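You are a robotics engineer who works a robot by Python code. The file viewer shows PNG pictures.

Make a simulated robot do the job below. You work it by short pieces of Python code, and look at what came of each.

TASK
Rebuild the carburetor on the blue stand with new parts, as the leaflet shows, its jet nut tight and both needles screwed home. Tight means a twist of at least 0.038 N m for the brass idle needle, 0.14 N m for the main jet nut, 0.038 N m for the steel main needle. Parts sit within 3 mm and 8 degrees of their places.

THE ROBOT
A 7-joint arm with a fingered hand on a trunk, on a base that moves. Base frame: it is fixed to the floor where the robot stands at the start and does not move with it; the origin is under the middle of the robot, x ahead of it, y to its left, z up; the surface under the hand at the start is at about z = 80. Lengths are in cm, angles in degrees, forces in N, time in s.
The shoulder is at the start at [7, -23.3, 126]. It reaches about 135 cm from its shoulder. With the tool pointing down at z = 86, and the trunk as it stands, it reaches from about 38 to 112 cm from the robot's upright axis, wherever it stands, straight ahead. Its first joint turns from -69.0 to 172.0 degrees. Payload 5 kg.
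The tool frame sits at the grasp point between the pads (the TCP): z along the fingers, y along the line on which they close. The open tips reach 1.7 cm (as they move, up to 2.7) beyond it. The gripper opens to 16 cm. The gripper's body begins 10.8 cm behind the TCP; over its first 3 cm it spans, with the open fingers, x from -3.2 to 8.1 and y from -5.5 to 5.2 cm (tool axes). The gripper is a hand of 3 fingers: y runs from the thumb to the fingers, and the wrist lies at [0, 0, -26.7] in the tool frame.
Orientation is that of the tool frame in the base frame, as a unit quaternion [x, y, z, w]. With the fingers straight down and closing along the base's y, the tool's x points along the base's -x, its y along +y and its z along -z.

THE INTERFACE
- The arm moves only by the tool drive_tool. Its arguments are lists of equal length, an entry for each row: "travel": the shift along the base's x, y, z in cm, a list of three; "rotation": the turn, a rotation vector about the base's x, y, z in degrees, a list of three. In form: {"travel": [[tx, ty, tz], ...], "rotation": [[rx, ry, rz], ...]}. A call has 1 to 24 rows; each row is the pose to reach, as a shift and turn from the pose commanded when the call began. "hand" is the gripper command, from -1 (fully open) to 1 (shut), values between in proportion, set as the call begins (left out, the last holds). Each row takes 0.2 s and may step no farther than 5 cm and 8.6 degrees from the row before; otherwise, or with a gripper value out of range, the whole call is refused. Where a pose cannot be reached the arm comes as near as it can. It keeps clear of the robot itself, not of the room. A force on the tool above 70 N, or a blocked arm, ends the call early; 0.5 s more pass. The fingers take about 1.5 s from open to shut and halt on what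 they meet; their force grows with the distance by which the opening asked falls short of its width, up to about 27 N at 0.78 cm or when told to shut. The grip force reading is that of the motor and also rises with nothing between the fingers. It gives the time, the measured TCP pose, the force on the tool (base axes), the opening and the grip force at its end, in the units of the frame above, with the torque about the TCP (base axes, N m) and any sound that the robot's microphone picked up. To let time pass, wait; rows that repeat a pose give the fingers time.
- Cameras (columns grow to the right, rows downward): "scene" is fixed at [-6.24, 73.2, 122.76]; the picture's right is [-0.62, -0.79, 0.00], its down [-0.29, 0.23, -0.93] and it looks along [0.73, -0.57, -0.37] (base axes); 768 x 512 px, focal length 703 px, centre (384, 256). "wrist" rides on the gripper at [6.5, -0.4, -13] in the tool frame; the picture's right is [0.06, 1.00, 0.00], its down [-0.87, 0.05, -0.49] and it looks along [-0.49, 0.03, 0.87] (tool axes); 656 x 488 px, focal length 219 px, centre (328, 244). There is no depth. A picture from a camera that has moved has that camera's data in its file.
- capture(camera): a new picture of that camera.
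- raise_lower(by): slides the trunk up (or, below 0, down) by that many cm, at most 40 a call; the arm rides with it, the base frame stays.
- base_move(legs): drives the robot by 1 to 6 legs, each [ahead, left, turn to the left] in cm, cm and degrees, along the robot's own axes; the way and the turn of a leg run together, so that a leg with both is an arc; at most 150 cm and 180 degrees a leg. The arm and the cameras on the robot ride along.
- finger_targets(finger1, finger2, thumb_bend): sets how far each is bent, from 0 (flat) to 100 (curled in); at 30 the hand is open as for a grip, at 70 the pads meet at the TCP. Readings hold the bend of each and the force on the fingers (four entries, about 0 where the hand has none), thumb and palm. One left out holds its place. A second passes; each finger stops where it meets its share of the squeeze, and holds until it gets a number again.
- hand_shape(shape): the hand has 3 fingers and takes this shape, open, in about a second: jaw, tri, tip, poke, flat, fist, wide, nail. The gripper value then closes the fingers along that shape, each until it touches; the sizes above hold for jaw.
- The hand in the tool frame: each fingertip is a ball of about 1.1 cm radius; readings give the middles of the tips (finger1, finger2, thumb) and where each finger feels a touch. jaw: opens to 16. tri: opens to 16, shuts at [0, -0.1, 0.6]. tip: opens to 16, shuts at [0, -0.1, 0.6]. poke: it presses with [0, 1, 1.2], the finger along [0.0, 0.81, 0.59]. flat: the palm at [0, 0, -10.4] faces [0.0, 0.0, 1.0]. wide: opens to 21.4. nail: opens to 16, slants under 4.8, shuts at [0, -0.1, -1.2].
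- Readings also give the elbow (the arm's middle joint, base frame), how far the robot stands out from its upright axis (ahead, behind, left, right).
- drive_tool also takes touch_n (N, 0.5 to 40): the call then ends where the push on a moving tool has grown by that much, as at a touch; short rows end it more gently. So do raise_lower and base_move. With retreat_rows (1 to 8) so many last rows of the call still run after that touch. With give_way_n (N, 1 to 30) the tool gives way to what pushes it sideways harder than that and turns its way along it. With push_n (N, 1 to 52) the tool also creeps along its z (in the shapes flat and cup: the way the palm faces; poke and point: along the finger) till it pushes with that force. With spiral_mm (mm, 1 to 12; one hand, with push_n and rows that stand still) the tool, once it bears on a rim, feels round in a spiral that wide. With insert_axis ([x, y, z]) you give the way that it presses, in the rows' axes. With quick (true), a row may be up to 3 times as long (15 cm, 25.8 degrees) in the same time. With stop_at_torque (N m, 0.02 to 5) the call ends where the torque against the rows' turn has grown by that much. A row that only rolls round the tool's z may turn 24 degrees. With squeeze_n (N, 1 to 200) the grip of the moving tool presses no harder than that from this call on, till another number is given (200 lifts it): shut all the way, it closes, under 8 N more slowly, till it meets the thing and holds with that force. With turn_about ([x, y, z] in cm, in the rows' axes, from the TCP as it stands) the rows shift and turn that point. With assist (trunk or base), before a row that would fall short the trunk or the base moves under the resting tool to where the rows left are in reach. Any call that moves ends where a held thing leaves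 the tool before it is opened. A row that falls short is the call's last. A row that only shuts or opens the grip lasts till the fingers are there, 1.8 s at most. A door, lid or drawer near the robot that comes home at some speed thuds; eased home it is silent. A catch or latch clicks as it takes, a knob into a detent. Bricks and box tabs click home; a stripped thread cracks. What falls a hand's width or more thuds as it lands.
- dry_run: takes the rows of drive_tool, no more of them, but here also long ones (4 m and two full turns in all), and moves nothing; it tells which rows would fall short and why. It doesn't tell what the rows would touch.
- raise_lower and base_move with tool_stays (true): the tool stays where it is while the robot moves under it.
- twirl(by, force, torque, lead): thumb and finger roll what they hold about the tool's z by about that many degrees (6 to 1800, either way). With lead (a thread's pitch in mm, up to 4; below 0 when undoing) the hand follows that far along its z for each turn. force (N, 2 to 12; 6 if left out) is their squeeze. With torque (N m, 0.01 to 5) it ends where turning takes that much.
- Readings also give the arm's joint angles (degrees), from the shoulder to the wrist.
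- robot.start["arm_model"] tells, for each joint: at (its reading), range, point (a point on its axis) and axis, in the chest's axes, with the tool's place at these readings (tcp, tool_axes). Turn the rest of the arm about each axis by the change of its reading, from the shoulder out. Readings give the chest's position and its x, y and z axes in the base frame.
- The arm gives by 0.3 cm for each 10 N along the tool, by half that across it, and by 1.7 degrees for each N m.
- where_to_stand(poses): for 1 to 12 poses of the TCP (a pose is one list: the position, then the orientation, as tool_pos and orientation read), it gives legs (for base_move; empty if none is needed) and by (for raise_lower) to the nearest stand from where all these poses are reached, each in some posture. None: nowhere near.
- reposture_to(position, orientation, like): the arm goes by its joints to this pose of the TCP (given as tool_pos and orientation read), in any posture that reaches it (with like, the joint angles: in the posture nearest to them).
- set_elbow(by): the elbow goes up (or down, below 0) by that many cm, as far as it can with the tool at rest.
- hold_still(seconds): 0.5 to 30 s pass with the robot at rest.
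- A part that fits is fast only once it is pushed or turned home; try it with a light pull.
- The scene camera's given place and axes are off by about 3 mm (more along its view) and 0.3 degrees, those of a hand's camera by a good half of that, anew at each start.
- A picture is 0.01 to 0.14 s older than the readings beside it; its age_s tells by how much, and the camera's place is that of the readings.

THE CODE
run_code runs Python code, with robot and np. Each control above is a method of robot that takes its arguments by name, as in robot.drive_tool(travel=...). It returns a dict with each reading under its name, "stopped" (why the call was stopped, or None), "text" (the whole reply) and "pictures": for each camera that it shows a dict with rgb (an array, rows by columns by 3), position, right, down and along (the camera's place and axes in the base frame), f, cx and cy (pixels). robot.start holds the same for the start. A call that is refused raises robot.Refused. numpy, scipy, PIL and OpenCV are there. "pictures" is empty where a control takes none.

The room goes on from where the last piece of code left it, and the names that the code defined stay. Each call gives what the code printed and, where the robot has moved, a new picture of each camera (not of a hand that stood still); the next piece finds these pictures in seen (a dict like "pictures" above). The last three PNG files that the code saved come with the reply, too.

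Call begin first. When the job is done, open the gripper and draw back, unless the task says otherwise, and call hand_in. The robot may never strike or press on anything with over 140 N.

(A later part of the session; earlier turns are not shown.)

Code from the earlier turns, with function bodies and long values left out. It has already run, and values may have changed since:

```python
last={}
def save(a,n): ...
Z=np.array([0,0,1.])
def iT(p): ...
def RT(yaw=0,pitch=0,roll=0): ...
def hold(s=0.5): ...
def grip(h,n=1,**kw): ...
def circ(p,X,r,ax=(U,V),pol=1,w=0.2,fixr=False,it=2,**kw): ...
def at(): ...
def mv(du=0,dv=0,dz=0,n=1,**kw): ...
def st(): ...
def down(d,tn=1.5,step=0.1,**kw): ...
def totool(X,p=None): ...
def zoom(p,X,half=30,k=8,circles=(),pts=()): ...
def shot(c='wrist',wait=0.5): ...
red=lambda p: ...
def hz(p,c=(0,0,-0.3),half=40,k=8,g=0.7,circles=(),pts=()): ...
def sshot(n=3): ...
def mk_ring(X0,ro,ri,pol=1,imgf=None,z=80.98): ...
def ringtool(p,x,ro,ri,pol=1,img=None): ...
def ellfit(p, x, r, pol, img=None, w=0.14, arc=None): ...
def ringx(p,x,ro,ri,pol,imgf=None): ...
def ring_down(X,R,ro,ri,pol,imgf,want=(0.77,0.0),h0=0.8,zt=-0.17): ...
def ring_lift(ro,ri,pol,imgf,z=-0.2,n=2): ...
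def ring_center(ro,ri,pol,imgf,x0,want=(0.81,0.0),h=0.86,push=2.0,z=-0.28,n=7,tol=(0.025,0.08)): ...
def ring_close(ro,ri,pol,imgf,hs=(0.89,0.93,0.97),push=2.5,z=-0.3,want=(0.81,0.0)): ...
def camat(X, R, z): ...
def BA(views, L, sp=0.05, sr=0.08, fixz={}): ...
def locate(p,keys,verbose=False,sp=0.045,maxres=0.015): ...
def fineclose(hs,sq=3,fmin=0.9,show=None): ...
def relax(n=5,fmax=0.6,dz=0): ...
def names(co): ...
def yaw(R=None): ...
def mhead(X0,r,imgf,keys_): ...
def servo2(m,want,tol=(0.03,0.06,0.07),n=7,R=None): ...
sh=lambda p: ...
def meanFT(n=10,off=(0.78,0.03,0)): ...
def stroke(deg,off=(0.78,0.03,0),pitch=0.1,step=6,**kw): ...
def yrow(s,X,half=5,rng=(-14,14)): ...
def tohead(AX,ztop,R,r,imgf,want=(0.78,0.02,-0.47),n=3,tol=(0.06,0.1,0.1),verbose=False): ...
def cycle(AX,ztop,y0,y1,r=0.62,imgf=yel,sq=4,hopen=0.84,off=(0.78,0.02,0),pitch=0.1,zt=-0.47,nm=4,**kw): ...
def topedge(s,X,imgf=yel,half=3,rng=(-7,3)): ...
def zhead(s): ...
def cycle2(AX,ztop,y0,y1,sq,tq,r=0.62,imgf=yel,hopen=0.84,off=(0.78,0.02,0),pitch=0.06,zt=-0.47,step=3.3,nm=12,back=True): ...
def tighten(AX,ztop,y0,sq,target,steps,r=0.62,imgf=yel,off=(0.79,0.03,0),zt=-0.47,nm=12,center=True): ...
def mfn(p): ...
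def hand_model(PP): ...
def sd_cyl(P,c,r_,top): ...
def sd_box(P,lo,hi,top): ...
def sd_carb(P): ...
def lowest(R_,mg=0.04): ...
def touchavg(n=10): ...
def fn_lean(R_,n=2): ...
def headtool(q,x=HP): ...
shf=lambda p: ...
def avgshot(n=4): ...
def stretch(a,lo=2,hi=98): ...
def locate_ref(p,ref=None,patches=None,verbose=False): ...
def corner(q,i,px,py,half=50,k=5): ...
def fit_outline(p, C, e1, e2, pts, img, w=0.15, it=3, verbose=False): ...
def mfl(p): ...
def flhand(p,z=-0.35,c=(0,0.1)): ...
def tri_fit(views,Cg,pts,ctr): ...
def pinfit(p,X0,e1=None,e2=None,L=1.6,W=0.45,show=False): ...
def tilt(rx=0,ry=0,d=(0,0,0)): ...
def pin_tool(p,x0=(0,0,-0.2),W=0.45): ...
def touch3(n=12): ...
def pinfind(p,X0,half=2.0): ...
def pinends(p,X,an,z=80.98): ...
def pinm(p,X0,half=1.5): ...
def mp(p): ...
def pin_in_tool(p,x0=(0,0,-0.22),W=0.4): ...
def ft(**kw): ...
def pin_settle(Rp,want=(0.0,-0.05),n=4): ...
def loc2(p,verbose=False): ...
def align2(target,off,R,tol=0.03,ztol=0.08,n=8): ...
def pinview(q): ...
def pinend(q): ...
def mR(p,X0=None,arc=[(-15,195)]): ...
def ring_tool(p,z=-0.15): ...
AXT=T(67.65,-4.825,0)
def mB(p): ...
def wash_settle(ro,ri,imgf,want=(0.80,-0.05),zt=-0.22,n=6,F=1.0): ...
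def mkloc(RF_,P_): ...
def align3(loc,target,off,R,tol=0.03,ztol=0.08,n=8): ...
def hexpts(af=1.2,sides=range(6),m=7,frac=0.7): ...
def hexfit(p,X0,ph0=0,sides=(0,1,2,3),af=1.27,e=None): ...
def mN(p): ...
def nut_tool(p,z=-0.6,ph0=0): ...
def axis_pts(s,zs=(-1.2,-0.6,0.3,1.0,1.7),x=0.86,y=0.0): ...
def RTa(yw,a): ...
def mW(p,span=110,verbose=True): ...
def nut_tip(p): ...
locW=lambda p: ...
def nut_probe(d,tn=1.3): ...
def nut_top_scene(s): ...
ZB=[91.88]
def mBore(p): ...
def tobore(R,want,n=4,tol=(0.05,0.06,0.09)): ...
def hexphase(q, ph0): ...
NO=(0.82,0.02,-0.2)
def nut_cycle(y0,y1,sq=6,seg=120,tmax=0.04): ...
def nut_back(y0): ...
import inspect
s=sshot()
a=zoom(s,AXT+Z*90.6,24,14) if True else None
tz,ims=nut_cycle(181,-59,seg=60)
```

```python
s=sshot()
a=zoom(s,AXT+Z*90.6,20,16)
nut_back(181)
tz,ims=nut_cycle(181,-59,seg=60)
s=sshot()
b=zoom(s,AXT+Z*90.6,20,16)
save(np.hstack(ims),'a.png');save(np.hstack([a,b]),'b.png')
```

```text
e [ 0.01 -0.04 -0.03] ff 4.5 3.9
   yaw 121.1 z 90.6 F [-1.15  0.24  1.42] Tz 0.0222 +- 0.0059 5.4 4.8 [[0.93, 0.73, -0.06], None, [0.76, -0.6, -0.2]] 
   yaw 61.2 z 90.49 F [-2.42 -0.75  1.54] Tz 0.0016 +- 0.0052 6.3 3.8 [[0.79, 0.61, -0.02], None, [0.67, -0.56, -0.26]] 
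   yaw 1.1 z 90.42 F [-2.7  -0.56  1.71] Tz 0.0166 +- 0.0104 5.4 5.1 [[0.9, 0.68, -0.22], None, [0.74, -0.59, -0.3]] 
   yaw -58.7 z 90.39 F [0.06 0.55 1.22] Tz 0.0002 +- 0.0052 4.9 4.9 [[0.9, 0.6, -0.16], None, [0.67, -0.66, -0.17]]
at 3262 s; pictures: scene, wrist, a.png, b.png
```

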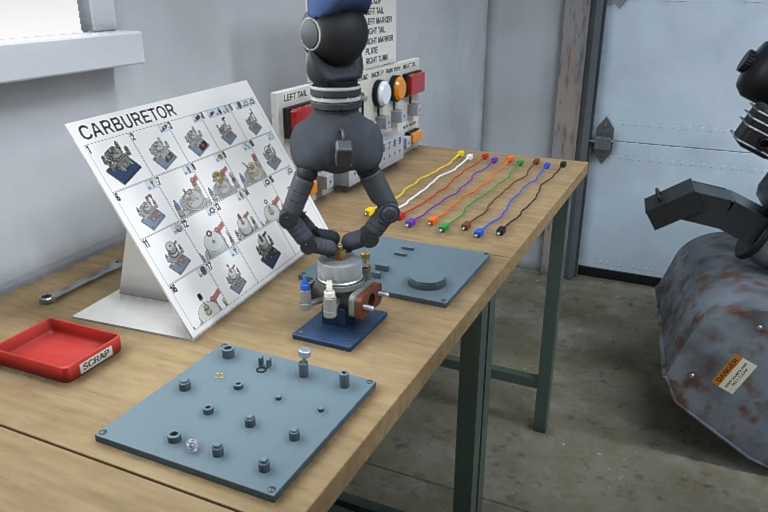

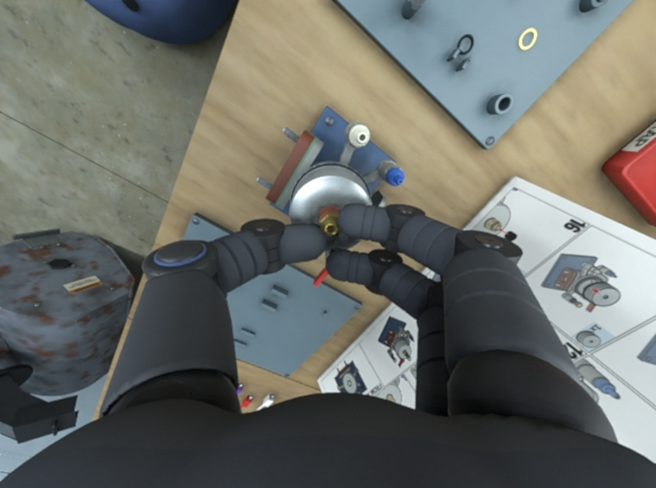

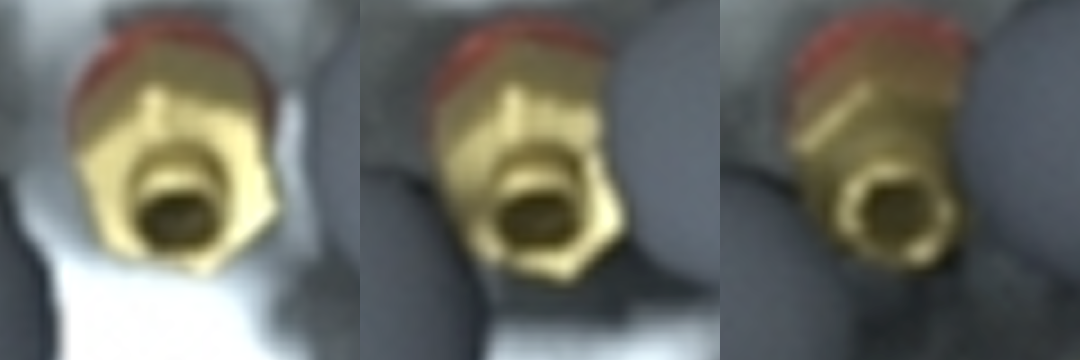

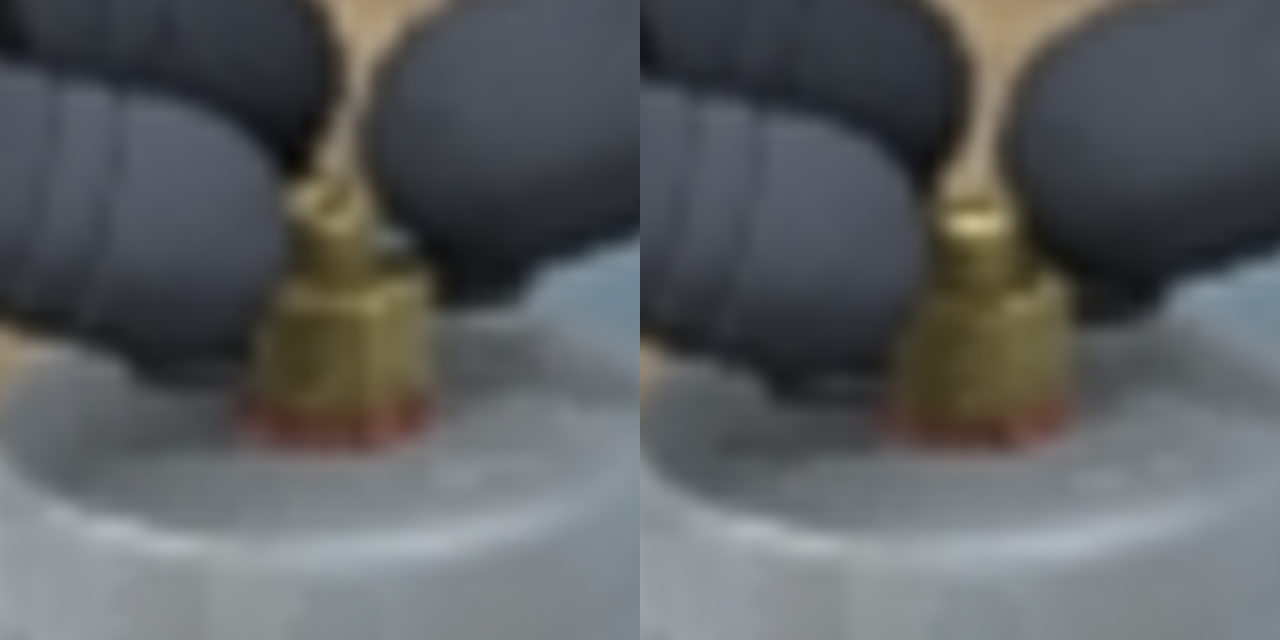

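```python
nut_back(181)
tz,ims=nut_cycle(181,-59,seg=40,tmax=0.03)
s=sshot()
b2=zoom(s,AXT+Z*90.6,20,16)
save(np.hstack(ims),'a.png');save(np.hstack([b,b2]),'b.png')
```

```text
e [ 0.01  0.02 -0.03] ff 4.5 4.8
   yaw 140.9 z 90.47 F [ 1.08 -2.25 -0.13] Tz 0.022 +- 0.0073 5.6 3.7 [[0.95, 0.81, -0.03], None, [0.7, -0.47, -0.17]] 
   yaw 100.7 z 90.34 F [-0.03  1.06  1.4 ] Tz 0.0038 +- 0.0059 4.7 5.1 [[0.91, 0.65, -0.04], None, [0.66, -0.6, -0.01]] 
   yaw 60.7 z 90.41 F [ 1.68  1.82 -0.15] Tz 0.0182 +- 0.0034 4.0 5.4 [[0.92, 0.66, -0.07], None, [0.7, -0.58, -0.03]] 
   yaw 20.6 z 90.47 F [ 3.06 -0.28  1.13] Tz 0.0395 +- 0.0081 5.0 7.2 [[0.89, 0.66, -0.05], None, [0.71, -0.69, -0.21]]
at 3302 s; pictures: scene, wrist, a.png, b.png
```

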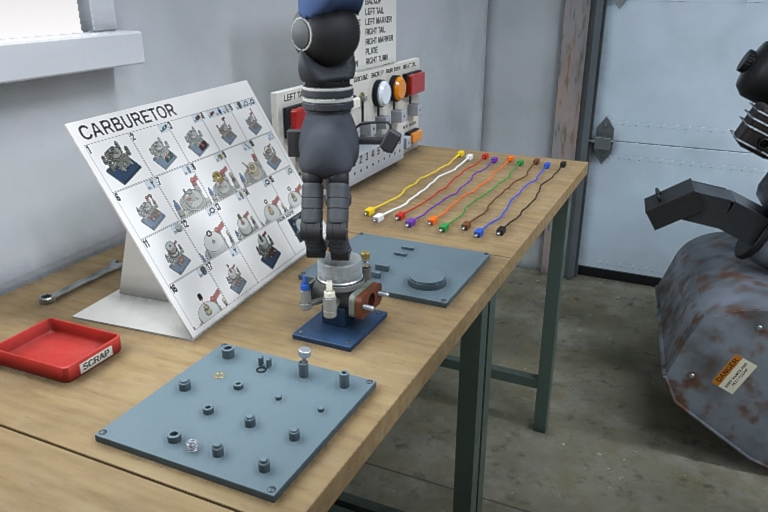

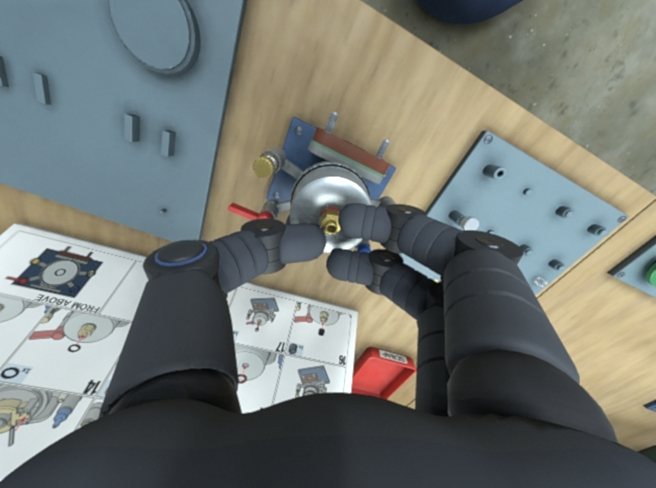

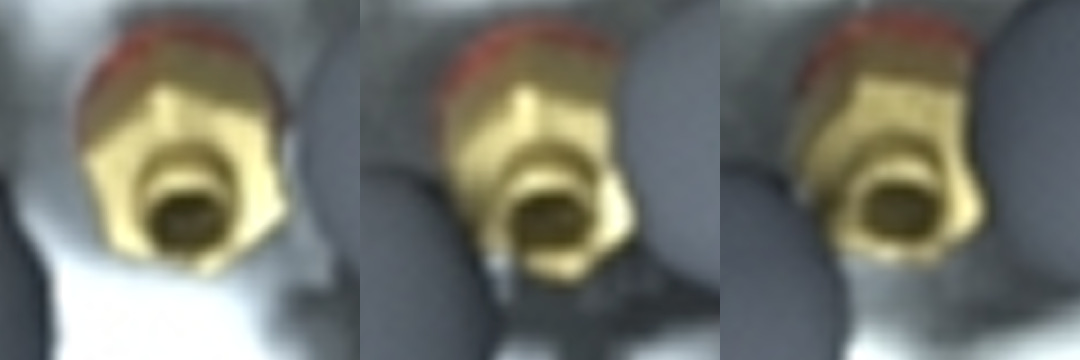

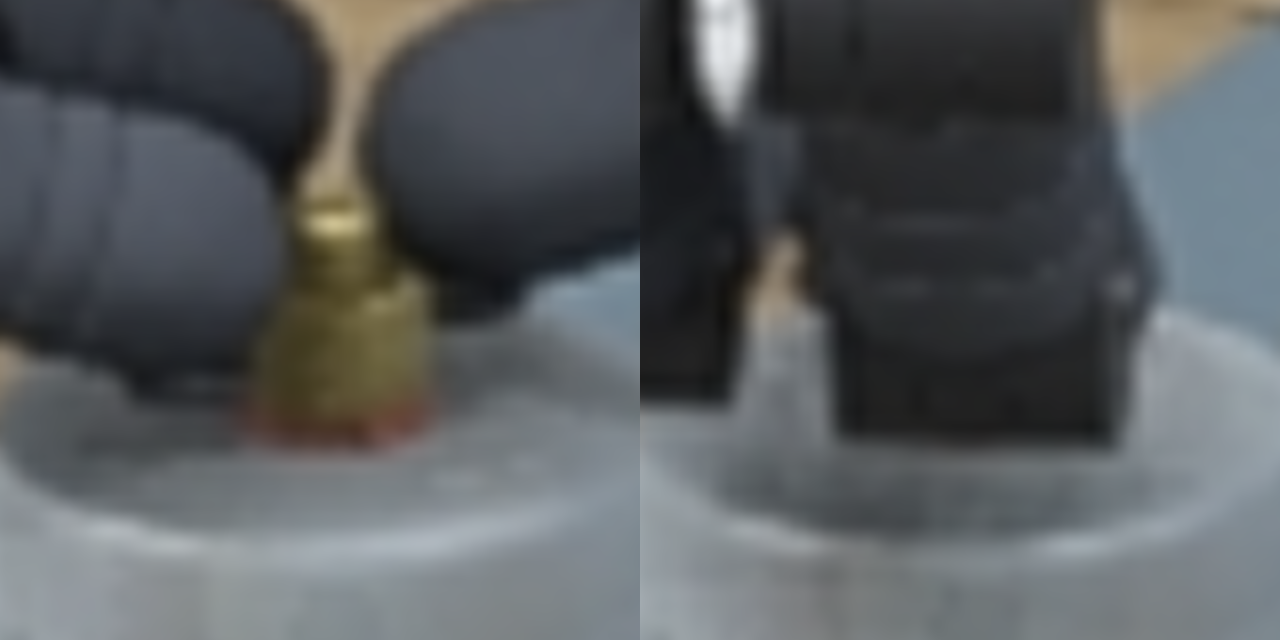

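```python
grip(0.76,n=2);hold(0.5);st()
p=shot();X,q=mBore(p);print(iT(X),totool(X,q),ZB)
ph=hexphase(q,0);print('phase',ph,'yaw',yaw())
save(hz(q,(0.82,0,-0.5),24,14,g=0.9),'a.png')
```

```text
at [68.45 -4.58 90.42] F [ 0.24 -0.09  0.05] T [ 0.01  0.03 -0.03] gap 1.86 ff [0.1, 0.1, 0.0, 0.0, 0.0, 0.1] tips [[1.51, 2.03, -1.14], [-1.54, 2.07, -1.21], [0.07, -2.23, -1.36]] 
[67.71 -4.86 91.57] [ 0.82 -0.03 -1.17] [np.float64(91.56884660251767)]
phase (np.float64(43.9), np.float64(0.007)) yaw 20.798878359354706
at 3305 s; pictures: scene, wrist, a.png
```

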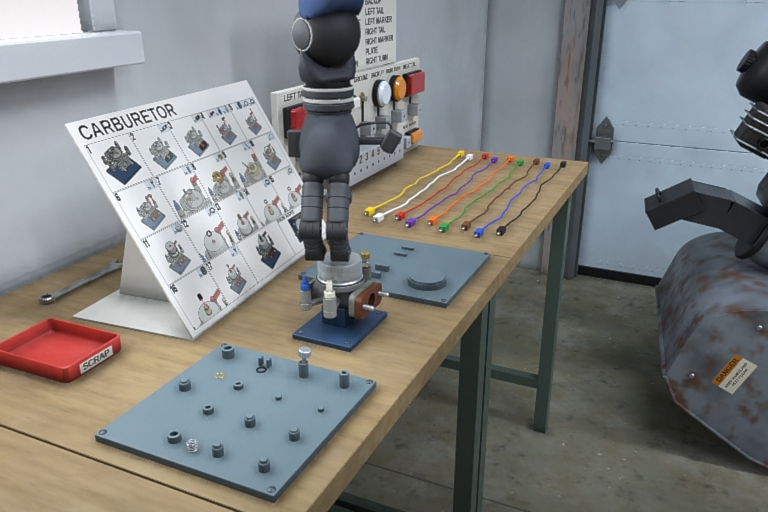

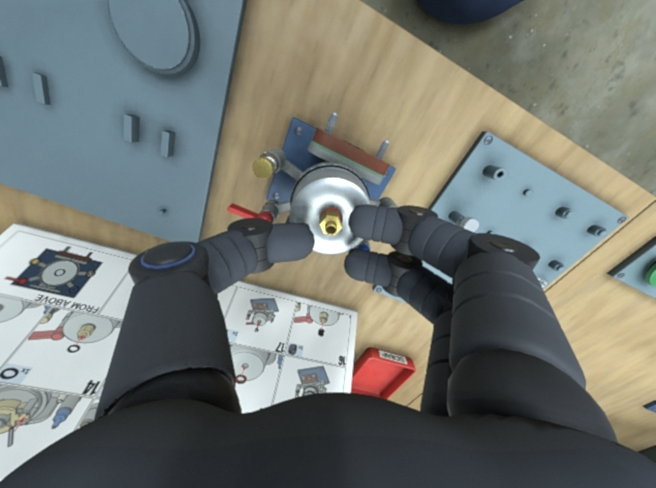

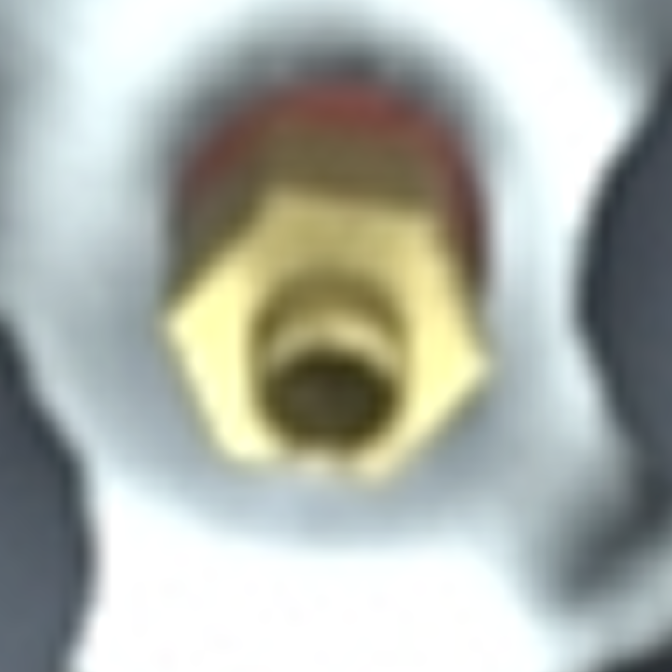

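```python
stroke(163-yaw(),off=NO,pitch=0,step=8)
e,q=tobore(RT(163),(0.82,0.0,-1.2));print(e.round(2),yaw(),at());print(hexphase(q,44))
a=hz(q,(0.82,0,-0.5),24,10,g=0.9)
# height of the bore from the washer's centre
X,r,res,n=circ(q,AXT+Z*90.13,0.8,pol=-1,w=0.2,it=3,img=red(q)) if 'img' in inspect.signature(circ).parameters else (None,)*4
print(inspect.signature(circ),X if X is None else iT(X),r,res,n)
Xb,_=mBore(q);print('bore',iT(Xb))
N2=(-0.78,0.0,-0.2)
e,q=tobore(RT(163),(N2[0],N2[1],-1.2),n=5);print(e.round(2),yaw(),at());st()
b=hz(q,(-0.78,0,-0.5),24,10,g=0.9)
save(np.hstack([a,b]),'a.png')
```

```text
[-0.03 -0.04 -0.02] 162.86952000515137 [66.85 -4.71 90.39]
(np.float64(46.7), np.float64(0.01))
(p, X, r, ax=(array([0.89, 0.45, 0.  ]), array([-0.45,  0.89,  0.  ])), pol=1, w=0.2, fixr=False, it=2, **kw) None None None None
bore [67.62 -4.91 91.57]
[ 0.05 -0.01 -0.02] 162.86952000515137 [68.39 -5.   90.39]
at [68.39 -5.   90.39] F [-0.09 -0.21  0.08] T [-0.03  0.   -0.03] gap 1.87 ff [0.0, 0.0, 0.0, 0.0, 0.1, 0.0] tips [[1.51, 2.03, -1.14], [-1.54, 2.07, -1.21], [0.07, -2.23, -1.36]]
at 3312 s; pictures: scene, wrist, a.png
```

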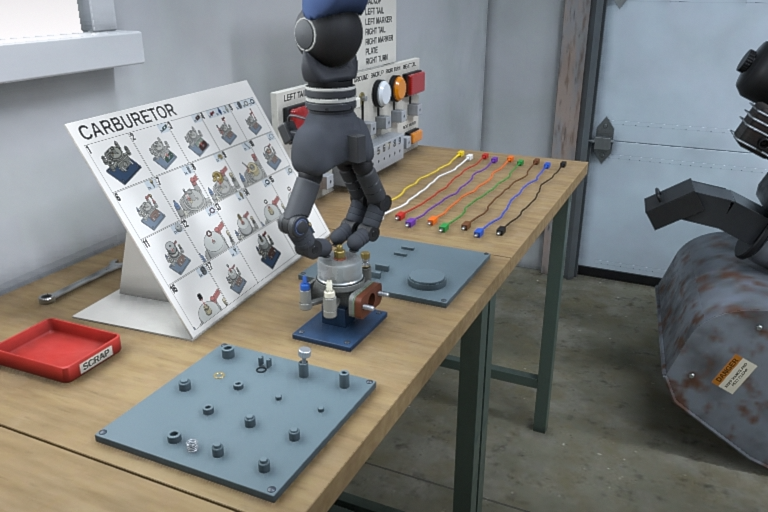

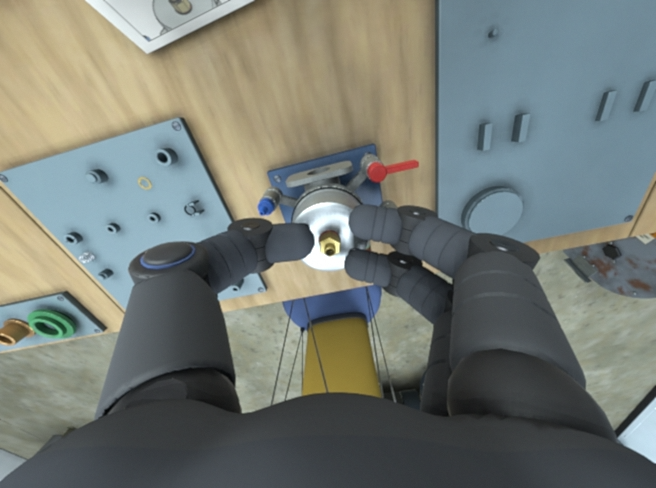

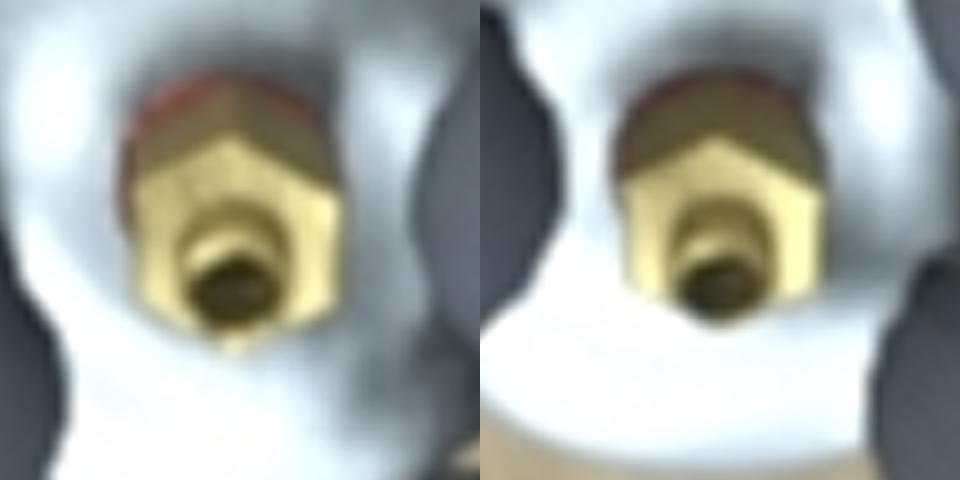

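```python
ZB[0]=91.67
F,tz,se=meanFT(12,N2);print('free',F,tz,se)
grip(1.0,n=3,squeeze_n=6);hold(1.5);st();print(last.get('touch'))
a=hz(shot(),(-0.78,0,-0.5),24,10,g=0.9)
grip(1.0,n=3,squeeze_n=16);hold(1.5);st();print(last.get('touch'))
F,tz,se=meanFT(12,N2);print('gripped',F,tz,se)
def tstep(d,nm=12,off=N2):
    rr=stroke(-d,off=off,pitch=0,step=1.5);snd=rr.get('sound');F,tz,se=meanFT(nm,off)
    print('yaw',round(yaw(),1),'F',F,'Tz',tz,'+-',se,'gap',last['opening'] if 'opening' in last else '',last['finger forces'],last.get('touch'),snd or '');return tz
for d in (3,3,3):
    tz=tstep(d)
    if tz>0.13: break
b=hz(shot(),(-0.78,0,-0.5),24,10,g=0.9)
save(np.hstack([a,b]),'a.png')
```

```text
free [0.03 0.04 0.03] 0.0029 0.005
at [68.38 -5.   90.42] F [-0.03  0.15  0.93] T [-0.    0.01  0.05] gap 0.26 ff [0.0, 4.7, 0.0, 0.0, 4.9, 0.0] tips [[1.42, 0.9, -1.29], [-1.41, 1.33, -1.07], [-0.09, -1.39, -1.3]] {'touch': [None, [-1.08, 0.76, -0.25], [-0.33, -0.57, -0.17]]}
[None, [-1.08, 0.76, -0.25], [-0.33, -0.57, -0.17]]
at [68.42 -4.94 90.37] F [0.67 1.63 1.47] T [ 0.01  0.03 -0.01] gap 0.0 ff [0.0, 10.8, 0.0, 0.0, 12.8, 0.0] tips [[1.48, 0.15, -1.49], [-1.41, 1.33, -1.07], [-0.09, -1.39, -1.3]] {'touch': [None, [-1.08, 0.65, -0.16], [-0.45, -0.55, -0.15]]}
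[None, [-1.08, 0.65, -0.16], [-0.45, -0.55, -0.15]]
gripped [0.76 1.96 1.64] 0.0355 0.0051
yaw 159.9 F [1.72 2.14 1.27] Tz 0.037 +- 0.0065 gap  [0.0, 10.6, 0.0, 0.1, 13.1, 0.0] [None, [-1.06, 0.71, -0.1], [-0.45, -0.61, -0.14]] 
yaw 157.0 F [1.63 2.43 1.67] Tz 0.0349 +- 0.007 gap  [0.0, 10.6, 0.1, 0.0, 13.6, 0.0] [None, [-1.12, 0.75, -0.11], [-0.45, -0.59, -0.19]] 
yaw 154.0 F [1.66 2.27 4.66] Tz 0.0332 +- 0.0041 gap  [0.0, 11.5, 0.1, 0.0, 14.5, 0.1] [None, [-1.09, 0.74, -0.22], [-0.33, -0.5, -0.18]]
at 3351 s; pictures: scene, wrist, a.png
```

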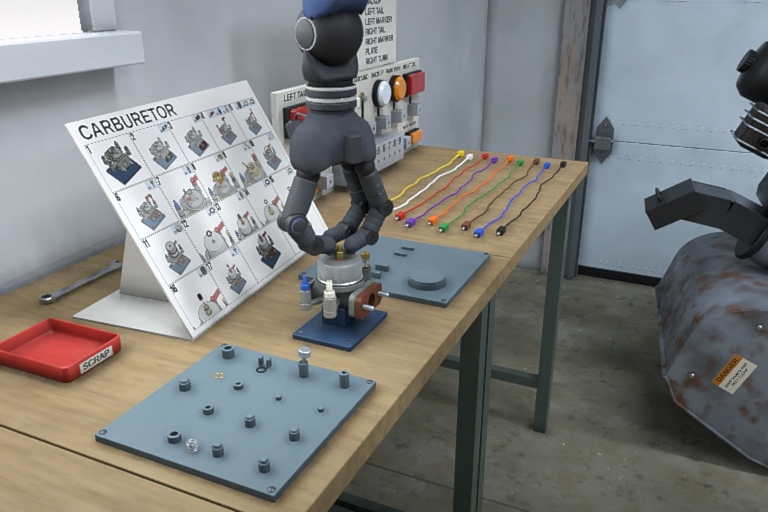

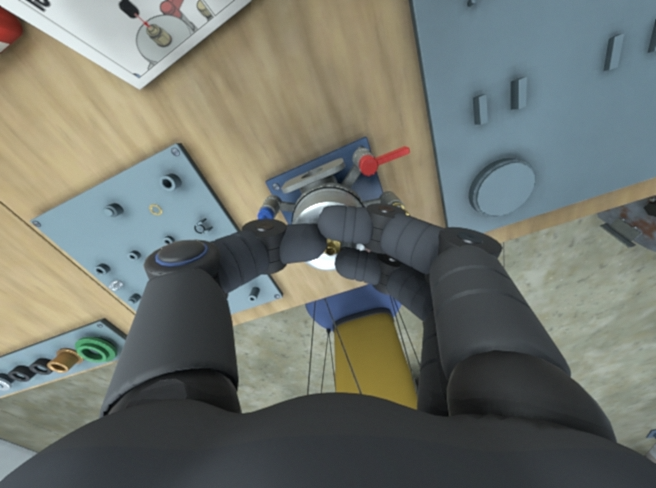

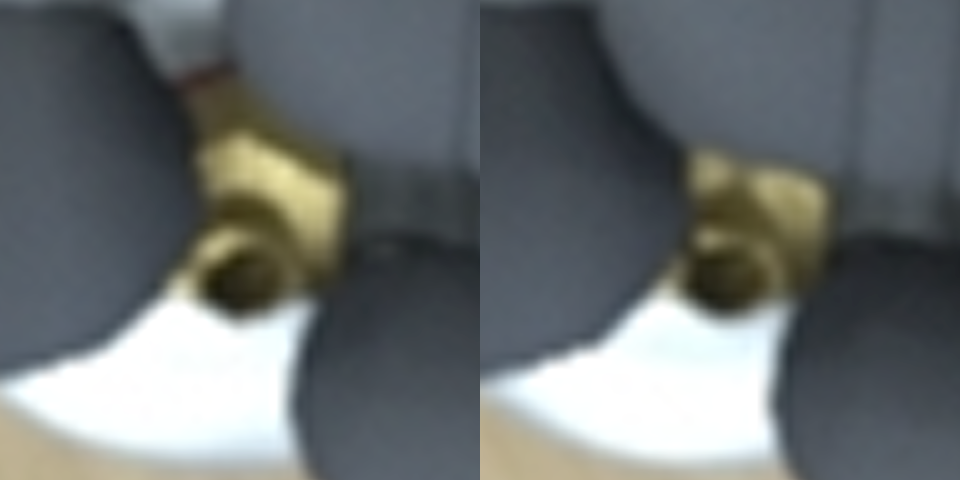

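```python
for d in (6,6,8,8,8,8):
    tz=tstep(d,nm=10)
    if tz>0.11: break
b=hz(shot(),(-0.78,0,-0.5),24,10,g=0.9);s=sshot();c=zoom(s,AXT+Z*90.6,20,12)
save(np.hstack([b,c]),'a.png')
```

```text
yaw 148.0 F [1.59 1.72 4.78] Tz 0.0589 +- 0.0062 gap  [0.1, 12.4, 0.1, 0.0, 15.4, 0.0] [None, [-1.14, 0.68, -0.14], [-0.42, -0.51, -0.15]] 
yaw 142.1 F [1.73 1.72 4.21] Tz 0.0578 +- 0.0033 gap  [0.0, 11.9, 0.0, 0.0, 15.0, 0.1] [None, [-1.05, 0.74, -0.09], [-0.39, -0.61, -0.15]] 
yaw 133.9 F [0.63 1.2  4.16] Tz 0.055 +- 0.0057 gap  [0.1, 12.4, 0.0, 0.0, 14.3, 0.0] [None, [-1.01, 0.71, -0.06], [-0.46, -0.61, -0.25]] 
yaw 125.8 F [0.89 1.51 1.79] Tz 0.0565 +- 0.007 gap  [0.1, 11.5, 0.0, 0.0, 13.8, 0.0] [None, [-1.04, 0.7, -0.07], [-0.36, -0.58, 0.0]] 
yaw 118.2 F [1.67 3.33 4.21] Tz 0.0927 +- 0.0064 gap  [0.0, 11.0, 0.0, 0.1, 14.7, 0.0] [None, [-1.19, 0.69, -0.07], [-0.42, -0.62, -0.04]] 
yaw 109.9 F [1.29 2.36 3.27] Tz 0.0807 +- 0.0065 gap  [0.1, 11.7, 0.0, 0.1, 14.4, 0.1] [None, [-1.07, 0.71, -0.1], [-0.44, -0.58, -0.12]]
at 3391 s; pictures: scene, wrist, a.png
```

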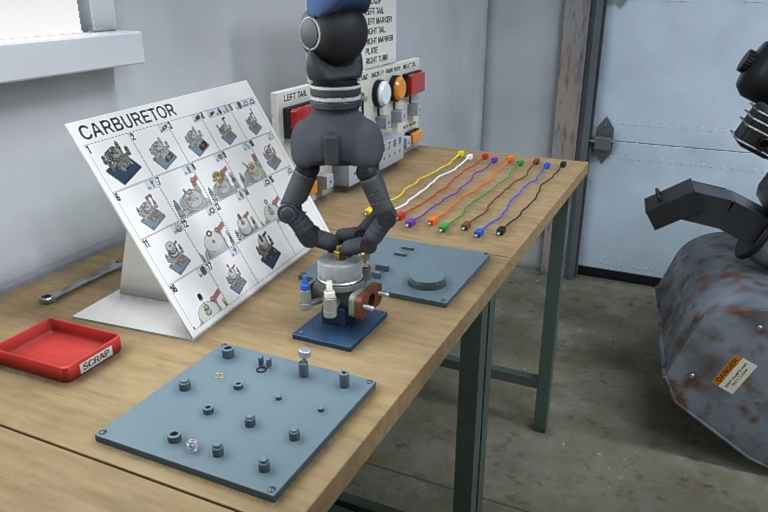

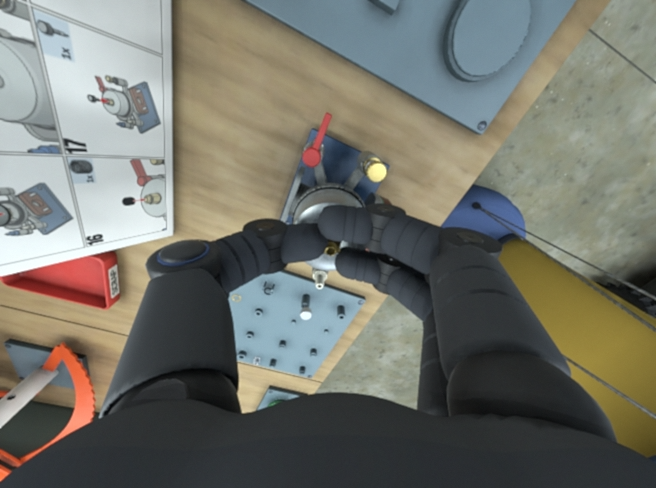

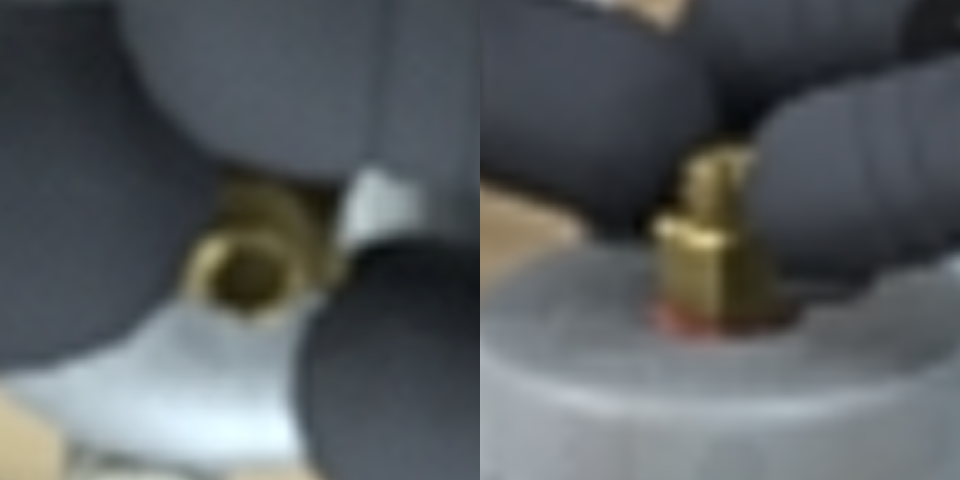

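```python
grip(1.0,n=3,squeeze_n=22);hold(1.5);st()
for d in (10,10,10,10,8,8):
    tz=tstep(d,nm=12)
    if tz>0.15: break
b=hz(shot(),(-0.78,0,-0.5),24,10,g=0.9);s=sshot();c=zoom(s,AXT+Z*90.6,20,12)
save(np.hstack([b,c]),'a.png')
```

```text
at [67.98 -5.53 90.47] F [1.69 2.44 2.96] T [ 0.03 -0.03  0.06] gap 0.0 ff [0.0, 15.4, 0.0, 0.0, 19.8, 0.0] tips [[1.47, 0.0, -1.61], [-1.41, 1.33, -1.07], [0.09, -1.33, -1.2]] {'touch': [None, [-1.1, 0.68, -0.07], [-0.3, -0.61, -0.22]]}
yaw 100.0 F [3.89 2.89 4.14] Tz 0.1029 +- 0.0062 gap  [0.0, 14.9, 0.0, 0.0, 21.1, 0.0] [None, [-1.1, 0.8, -0.18], [-0.27, -0.57, -0.19]] 
yaw 90.0 F [ 5.39 -0.96  4.05] Tz 0.1254 +- 0.0071 gap  [0.0, 14.5, 0.1, 0.0, 21.8, 0.0] [None, [-1.12, 0.64, -0.11], [-0.35, -0.64, -0.15]] 
yaw 80.1 F [ 2.76 -0.34  3.53] Tz 0.1359 +- 0.007 gap  [0.0, 14.9, 0.0, 0.0, 19.6, 0.0] [None, [-1.12, 0.67, -0.05], [-0.28, -0.55, -0.19]] 
yaw 70.1 F [ 3.43 -0.43  3.55] Tz 0.1254 +- 0.0087 gap  [0.0, 15.0, 0.1, 0.0, 20.2, 0.0] [None, [-1.1, 0.78, -0.16], [-0.29, -0.55, -0.11]] 
yaw 62.0 F [ 3.91 -0.21  4.76] Tz 0.1402 +- 0.0073 gap  [0.0, 15.8, 0.0, 0.0, 21.4, 0.1] [None, [-1.11, 0.7, -0.13], [-0.28, -0.62, -0.19]] 
yaw 54.1 F [ 4.58 -2.06  4.23] Tz 0.1417 +- 0.0053 gap  [0.0, 16.1, 0.1, 0.0, 22.6, 0.0] [None, [-0.95, 0.82, -0.09], [-0.47, -0.65, -0.12]]
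at 3440 s; pictures: scene, wrist, a.png
```

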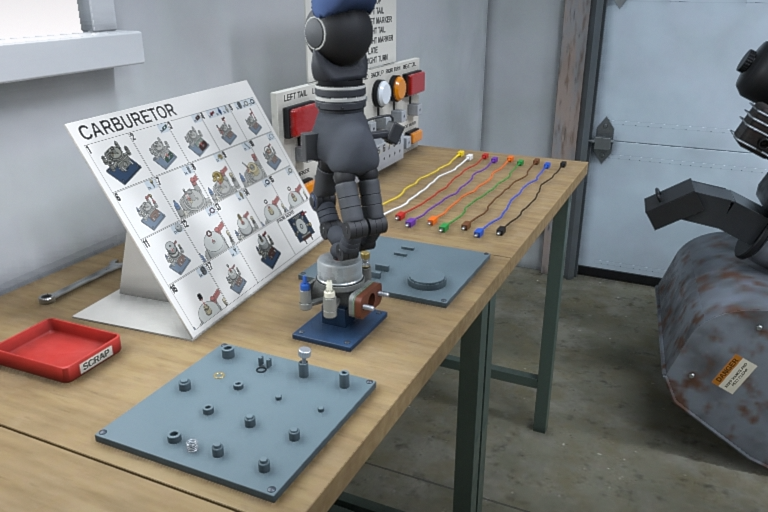

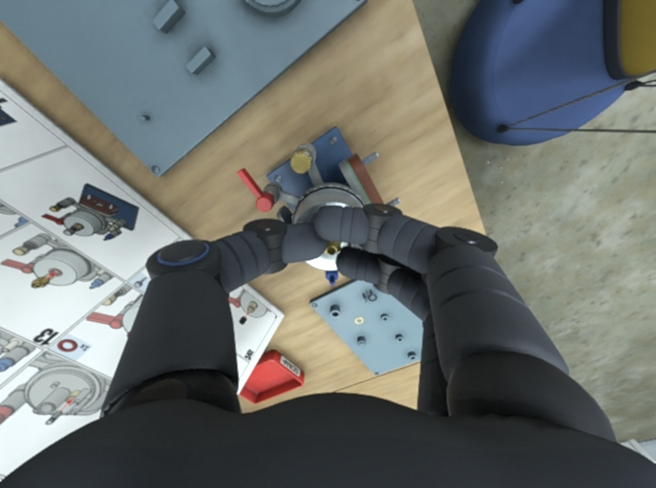

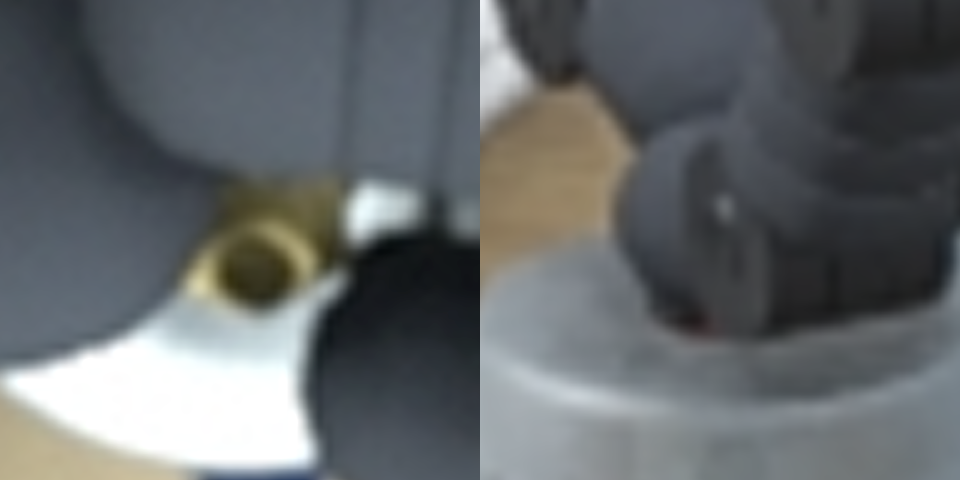

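```python
for d in (10,8,8,8,8,8):
    tz=tstep(d,nm=14)
    if tz>0.18: break
b=hz(shot(),(-0.78,0,-0.5),24,10,g=0.9);s=sshot();c=zoom(s,AXT+Z*90.6,20,12)
save(np.hstack([b,c]),'a.png')
```

```text
yaw 44.0 F [ 2.09 -0.51  4.17] Tz 0.132 +- 0.0059 gap  [0.0, 18.3, 0.0, 0.0, 21.4, 0.0] [None, [-0.86, 0.84, -0.07], [-0.5, -0.7, -0.05]] 
yaw 36.2 F [ 3.95 -0.08  1.18] Tz 0.0094 +- 0.0064 gap  [0.0, 14.8, 0.0, 0.0, 19.0, 0.0] [None, [-0.93, 0.68, 0.0], [-0.52, -0.68, -0.13]] 
yaw 28.0 F [ 8.51 -0.76  3.88] Tz 0.0563 +- 0.004 gap  [0.0, 14.4, 0.1, 0.1, 21.3, 0.1] [None, [-0.86, 0.72, -0.13], [-0.62, -0.67, -0.08]] 
yaw 19.8 F [ 7.71 -1.06  1.94] Tz -0.0041 +- 0.0054 gap  [0.0, 15.6, 0.1, 0.0, 19.5, 0.1] [None, [-0.89, 0.71, -0.04], [-0.51, -0.62, -0.1]] 
yaw 12.0 F [ 3.78 -3.35  2.54] Tz 0.0681 +- 0.0068 gap  [0.1, 14.3, 0.0, 0.1, 20.2, 0.0] [None, [-0.9, 0.69, -0.03], [-0.5, -0.55, -0.2]] 
yaw 3.9 F [ 1.   -4.75  4.34] Tz 0.0939 +- 0.0048 gap  [0.0, 15.2, 0.0, 0.0, 22.5, 0.1] [None, [-0.99, 0.69, -0.04], [-0.5, -0.6, -0.2]]
at 3493 s; pictures: scene, wrist, a.png
```

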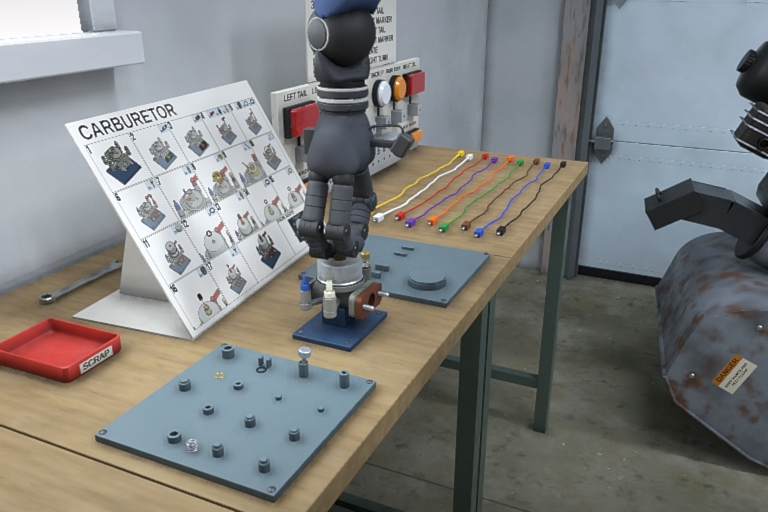

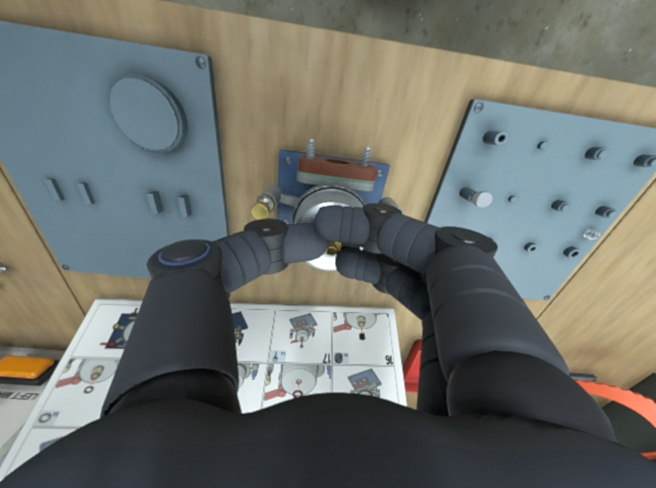

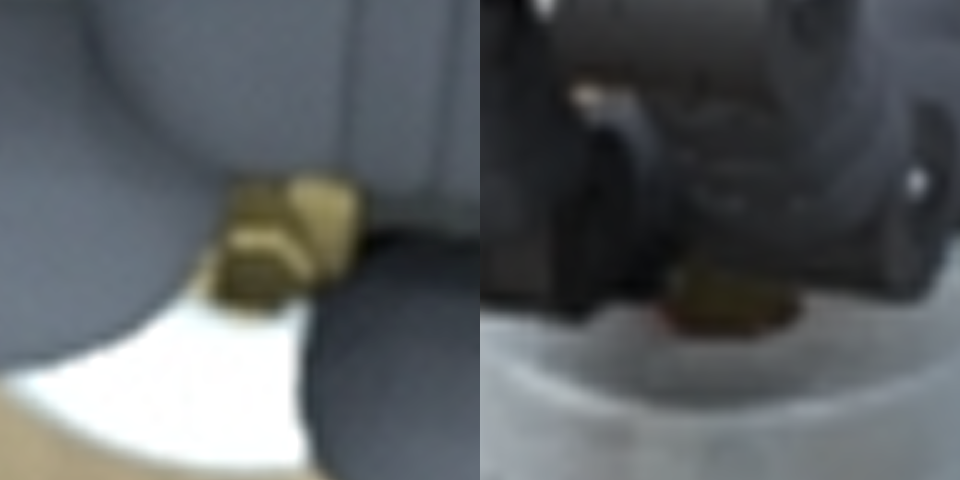

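```python
print(list(last.keys()))
grip(0.72,n=3,squeeze_n=6);hold(0.5);st()
e,q=tobore(RT(yaw()),(0.0,0.0,-1.3));print(e.round(2),at())
ph=hexphase(q,0);print('phase',ph,'yaw',yaw())
save(hz(q,(0,0,-0.5),24,14,g=0.9),'a.png')
```

```text
['stopped', 'text', 'time', 'tool_pos', 'orientation', 'wrist_force', 'mean force', 'torque', 'finger_gap', 'gripper_force', 'shape', 'bend', 'finger forces', 'fingertips', 'touch', 'joint angles', 'elbow', 'trunk travel left (down, up)', 'robot x, y, heading', 'stands out', 'chest position', 'chest axes', 'pictures']
at [66.96 -4.95 90.37] F [-0.16  0.32  0.14] T [ 0.04 -0.02 -0.01] gap 2.28 ff [0.1, 0.0, 0.0, 0.0, 0.1, 0.0] tips [[1.58, 2.09, -1.24], [-1.56, 2.22, -1.28], [-0.05, -2.37, -1.36]] 
[0.02 0.03 0.09] [67.65 -4.81 90.44]
phase (np.float64(3.7), np.float64(0.007)) yaw 3.9628137835120927
at 3500 s; pictures: scene, wrist, a.png
```

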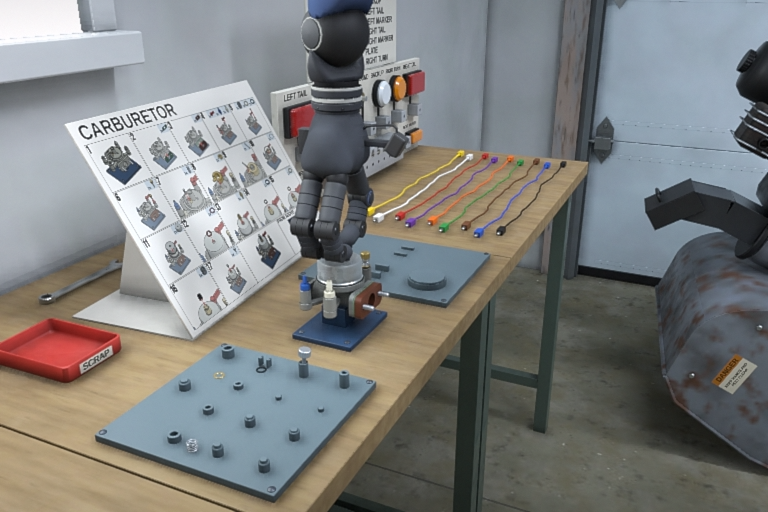

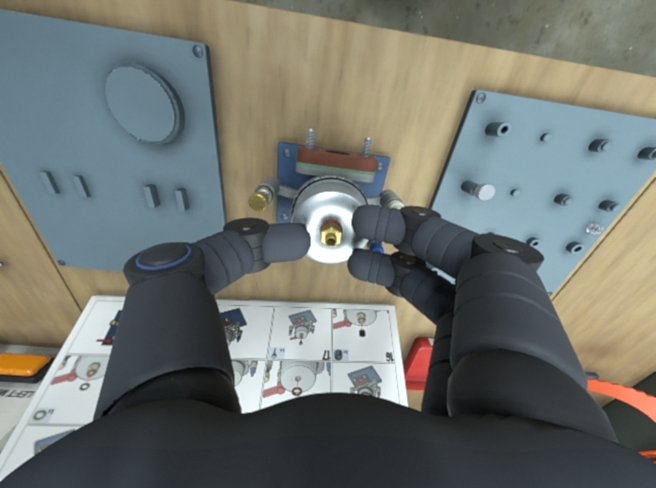

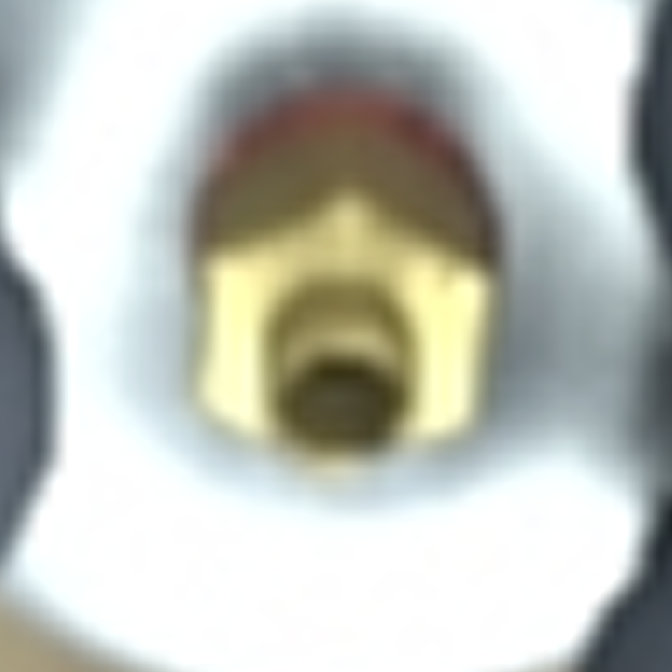

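```python
grip(0.77,n=2)
e,q=tobore(RT(3.5),(0.0,0.42,-1.3),n=5,tol=(0.04,0.05,0.12));print(e.round(2),at())
r=down(0.8,tn=1.0,step=0.06);print(r['stopped'],at(),iT(last['mean force']) if 'mean force' in last else '',last['finger forces'],last.get('touch'))
zt=at()[2]
mv(0,0,0.12);hold(0.5);st()
X,q=mBore(shot());print(totool(X,q))
save(hz(q,(0,0.4,-0.8),30,12,g=0.9),'a.png')
```

```text
[0.01 0.02 0.01] [67.67 -5.29 90.39]
stopped in row 12: the force on the tool changed by as much as was asked; the commanded pose now lies on the row's line, as far along as the tool got [67.59 -5.34 89.86]  [0.7, 0.7, 0.0, 0.1, 0.1, 0.0] [[1.51, 1.42, -0.06], [-1.5, 1.46, -0.14], None]
at [67.57 -5.16 89.96] F [ 0.04 -0.3   0.54] T [-0.    0.01  0.  ] gap 1.8 ff [0.0, 0.1, 0.0, 0.0, 0.0, 0.1] tips [[1.46, 1.89, -1.2], [-1.5, 1.95, -1.1], [-0.11, -2.15, -1.3]] 
[ 0.03  0.35 -1.76]
at 3508 s; pictures: scene, wrist, a.png
```

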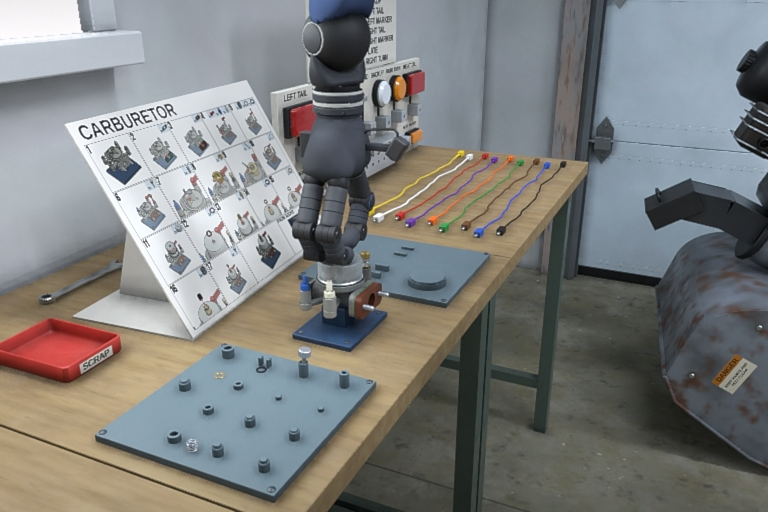

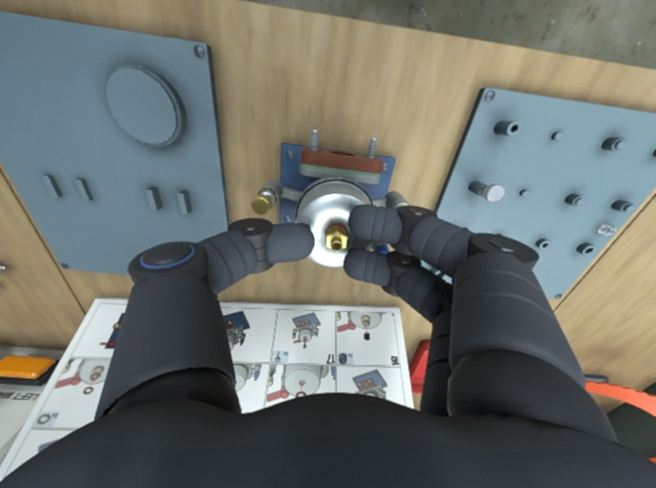

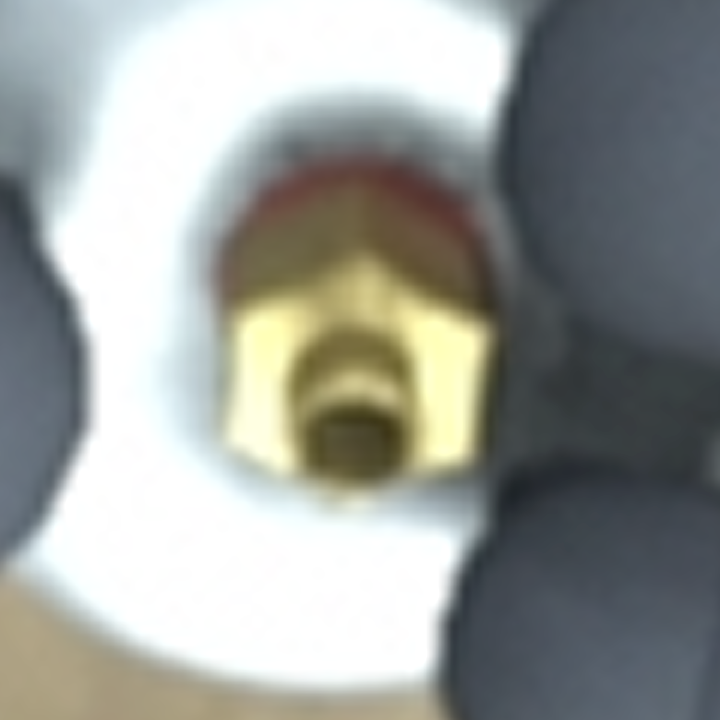

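```python
mv(0,-0.04,0.06)
N3=(0.0,0.42,-1.0)
grip(1.0,n=3,squeeze_n=5);hold(2.0);st()
F,tz,se=meanFT(6,N3);print('gripped',F,tz,se,last['finger forces'],last['touch'])
X,q=mBore(shot());print(totool(X,q))
save(hz(q,(0,0.4,-0.8),30,12,g=0.9),'a.png')
```

```text
at [67.7  -5.24 90.05] F [0.72 0.62 0.56] T [-0.03 -0.01  0.  ] gap 0.01 ff [1.5, 2.9, 0.1, 0.0, 2.5, 0.0] tips [[1.54, 0.7, -1.25], [-1.55, 0.88, -1.17], [-0.04, -1.15, -1.42]] {'touch': [[0.69, 0.42, -0.77], [-0.9, 0.41, -0.9], [0.05, -0.22, -0.93]]}
gripped [0.74 0.78 0.75] -0.005 0.0064 [1.6, 2.9, 0.1, 0.0, 2.2, 0.1] [[0.78, 0.41, -0.89], [-0.84, 0.37, -0.87], [0.02, -0.23, -0.95]]
[ 0.06  0.4  -1.69]
at 3516 s; pictures: scene, wrist, a.png
```

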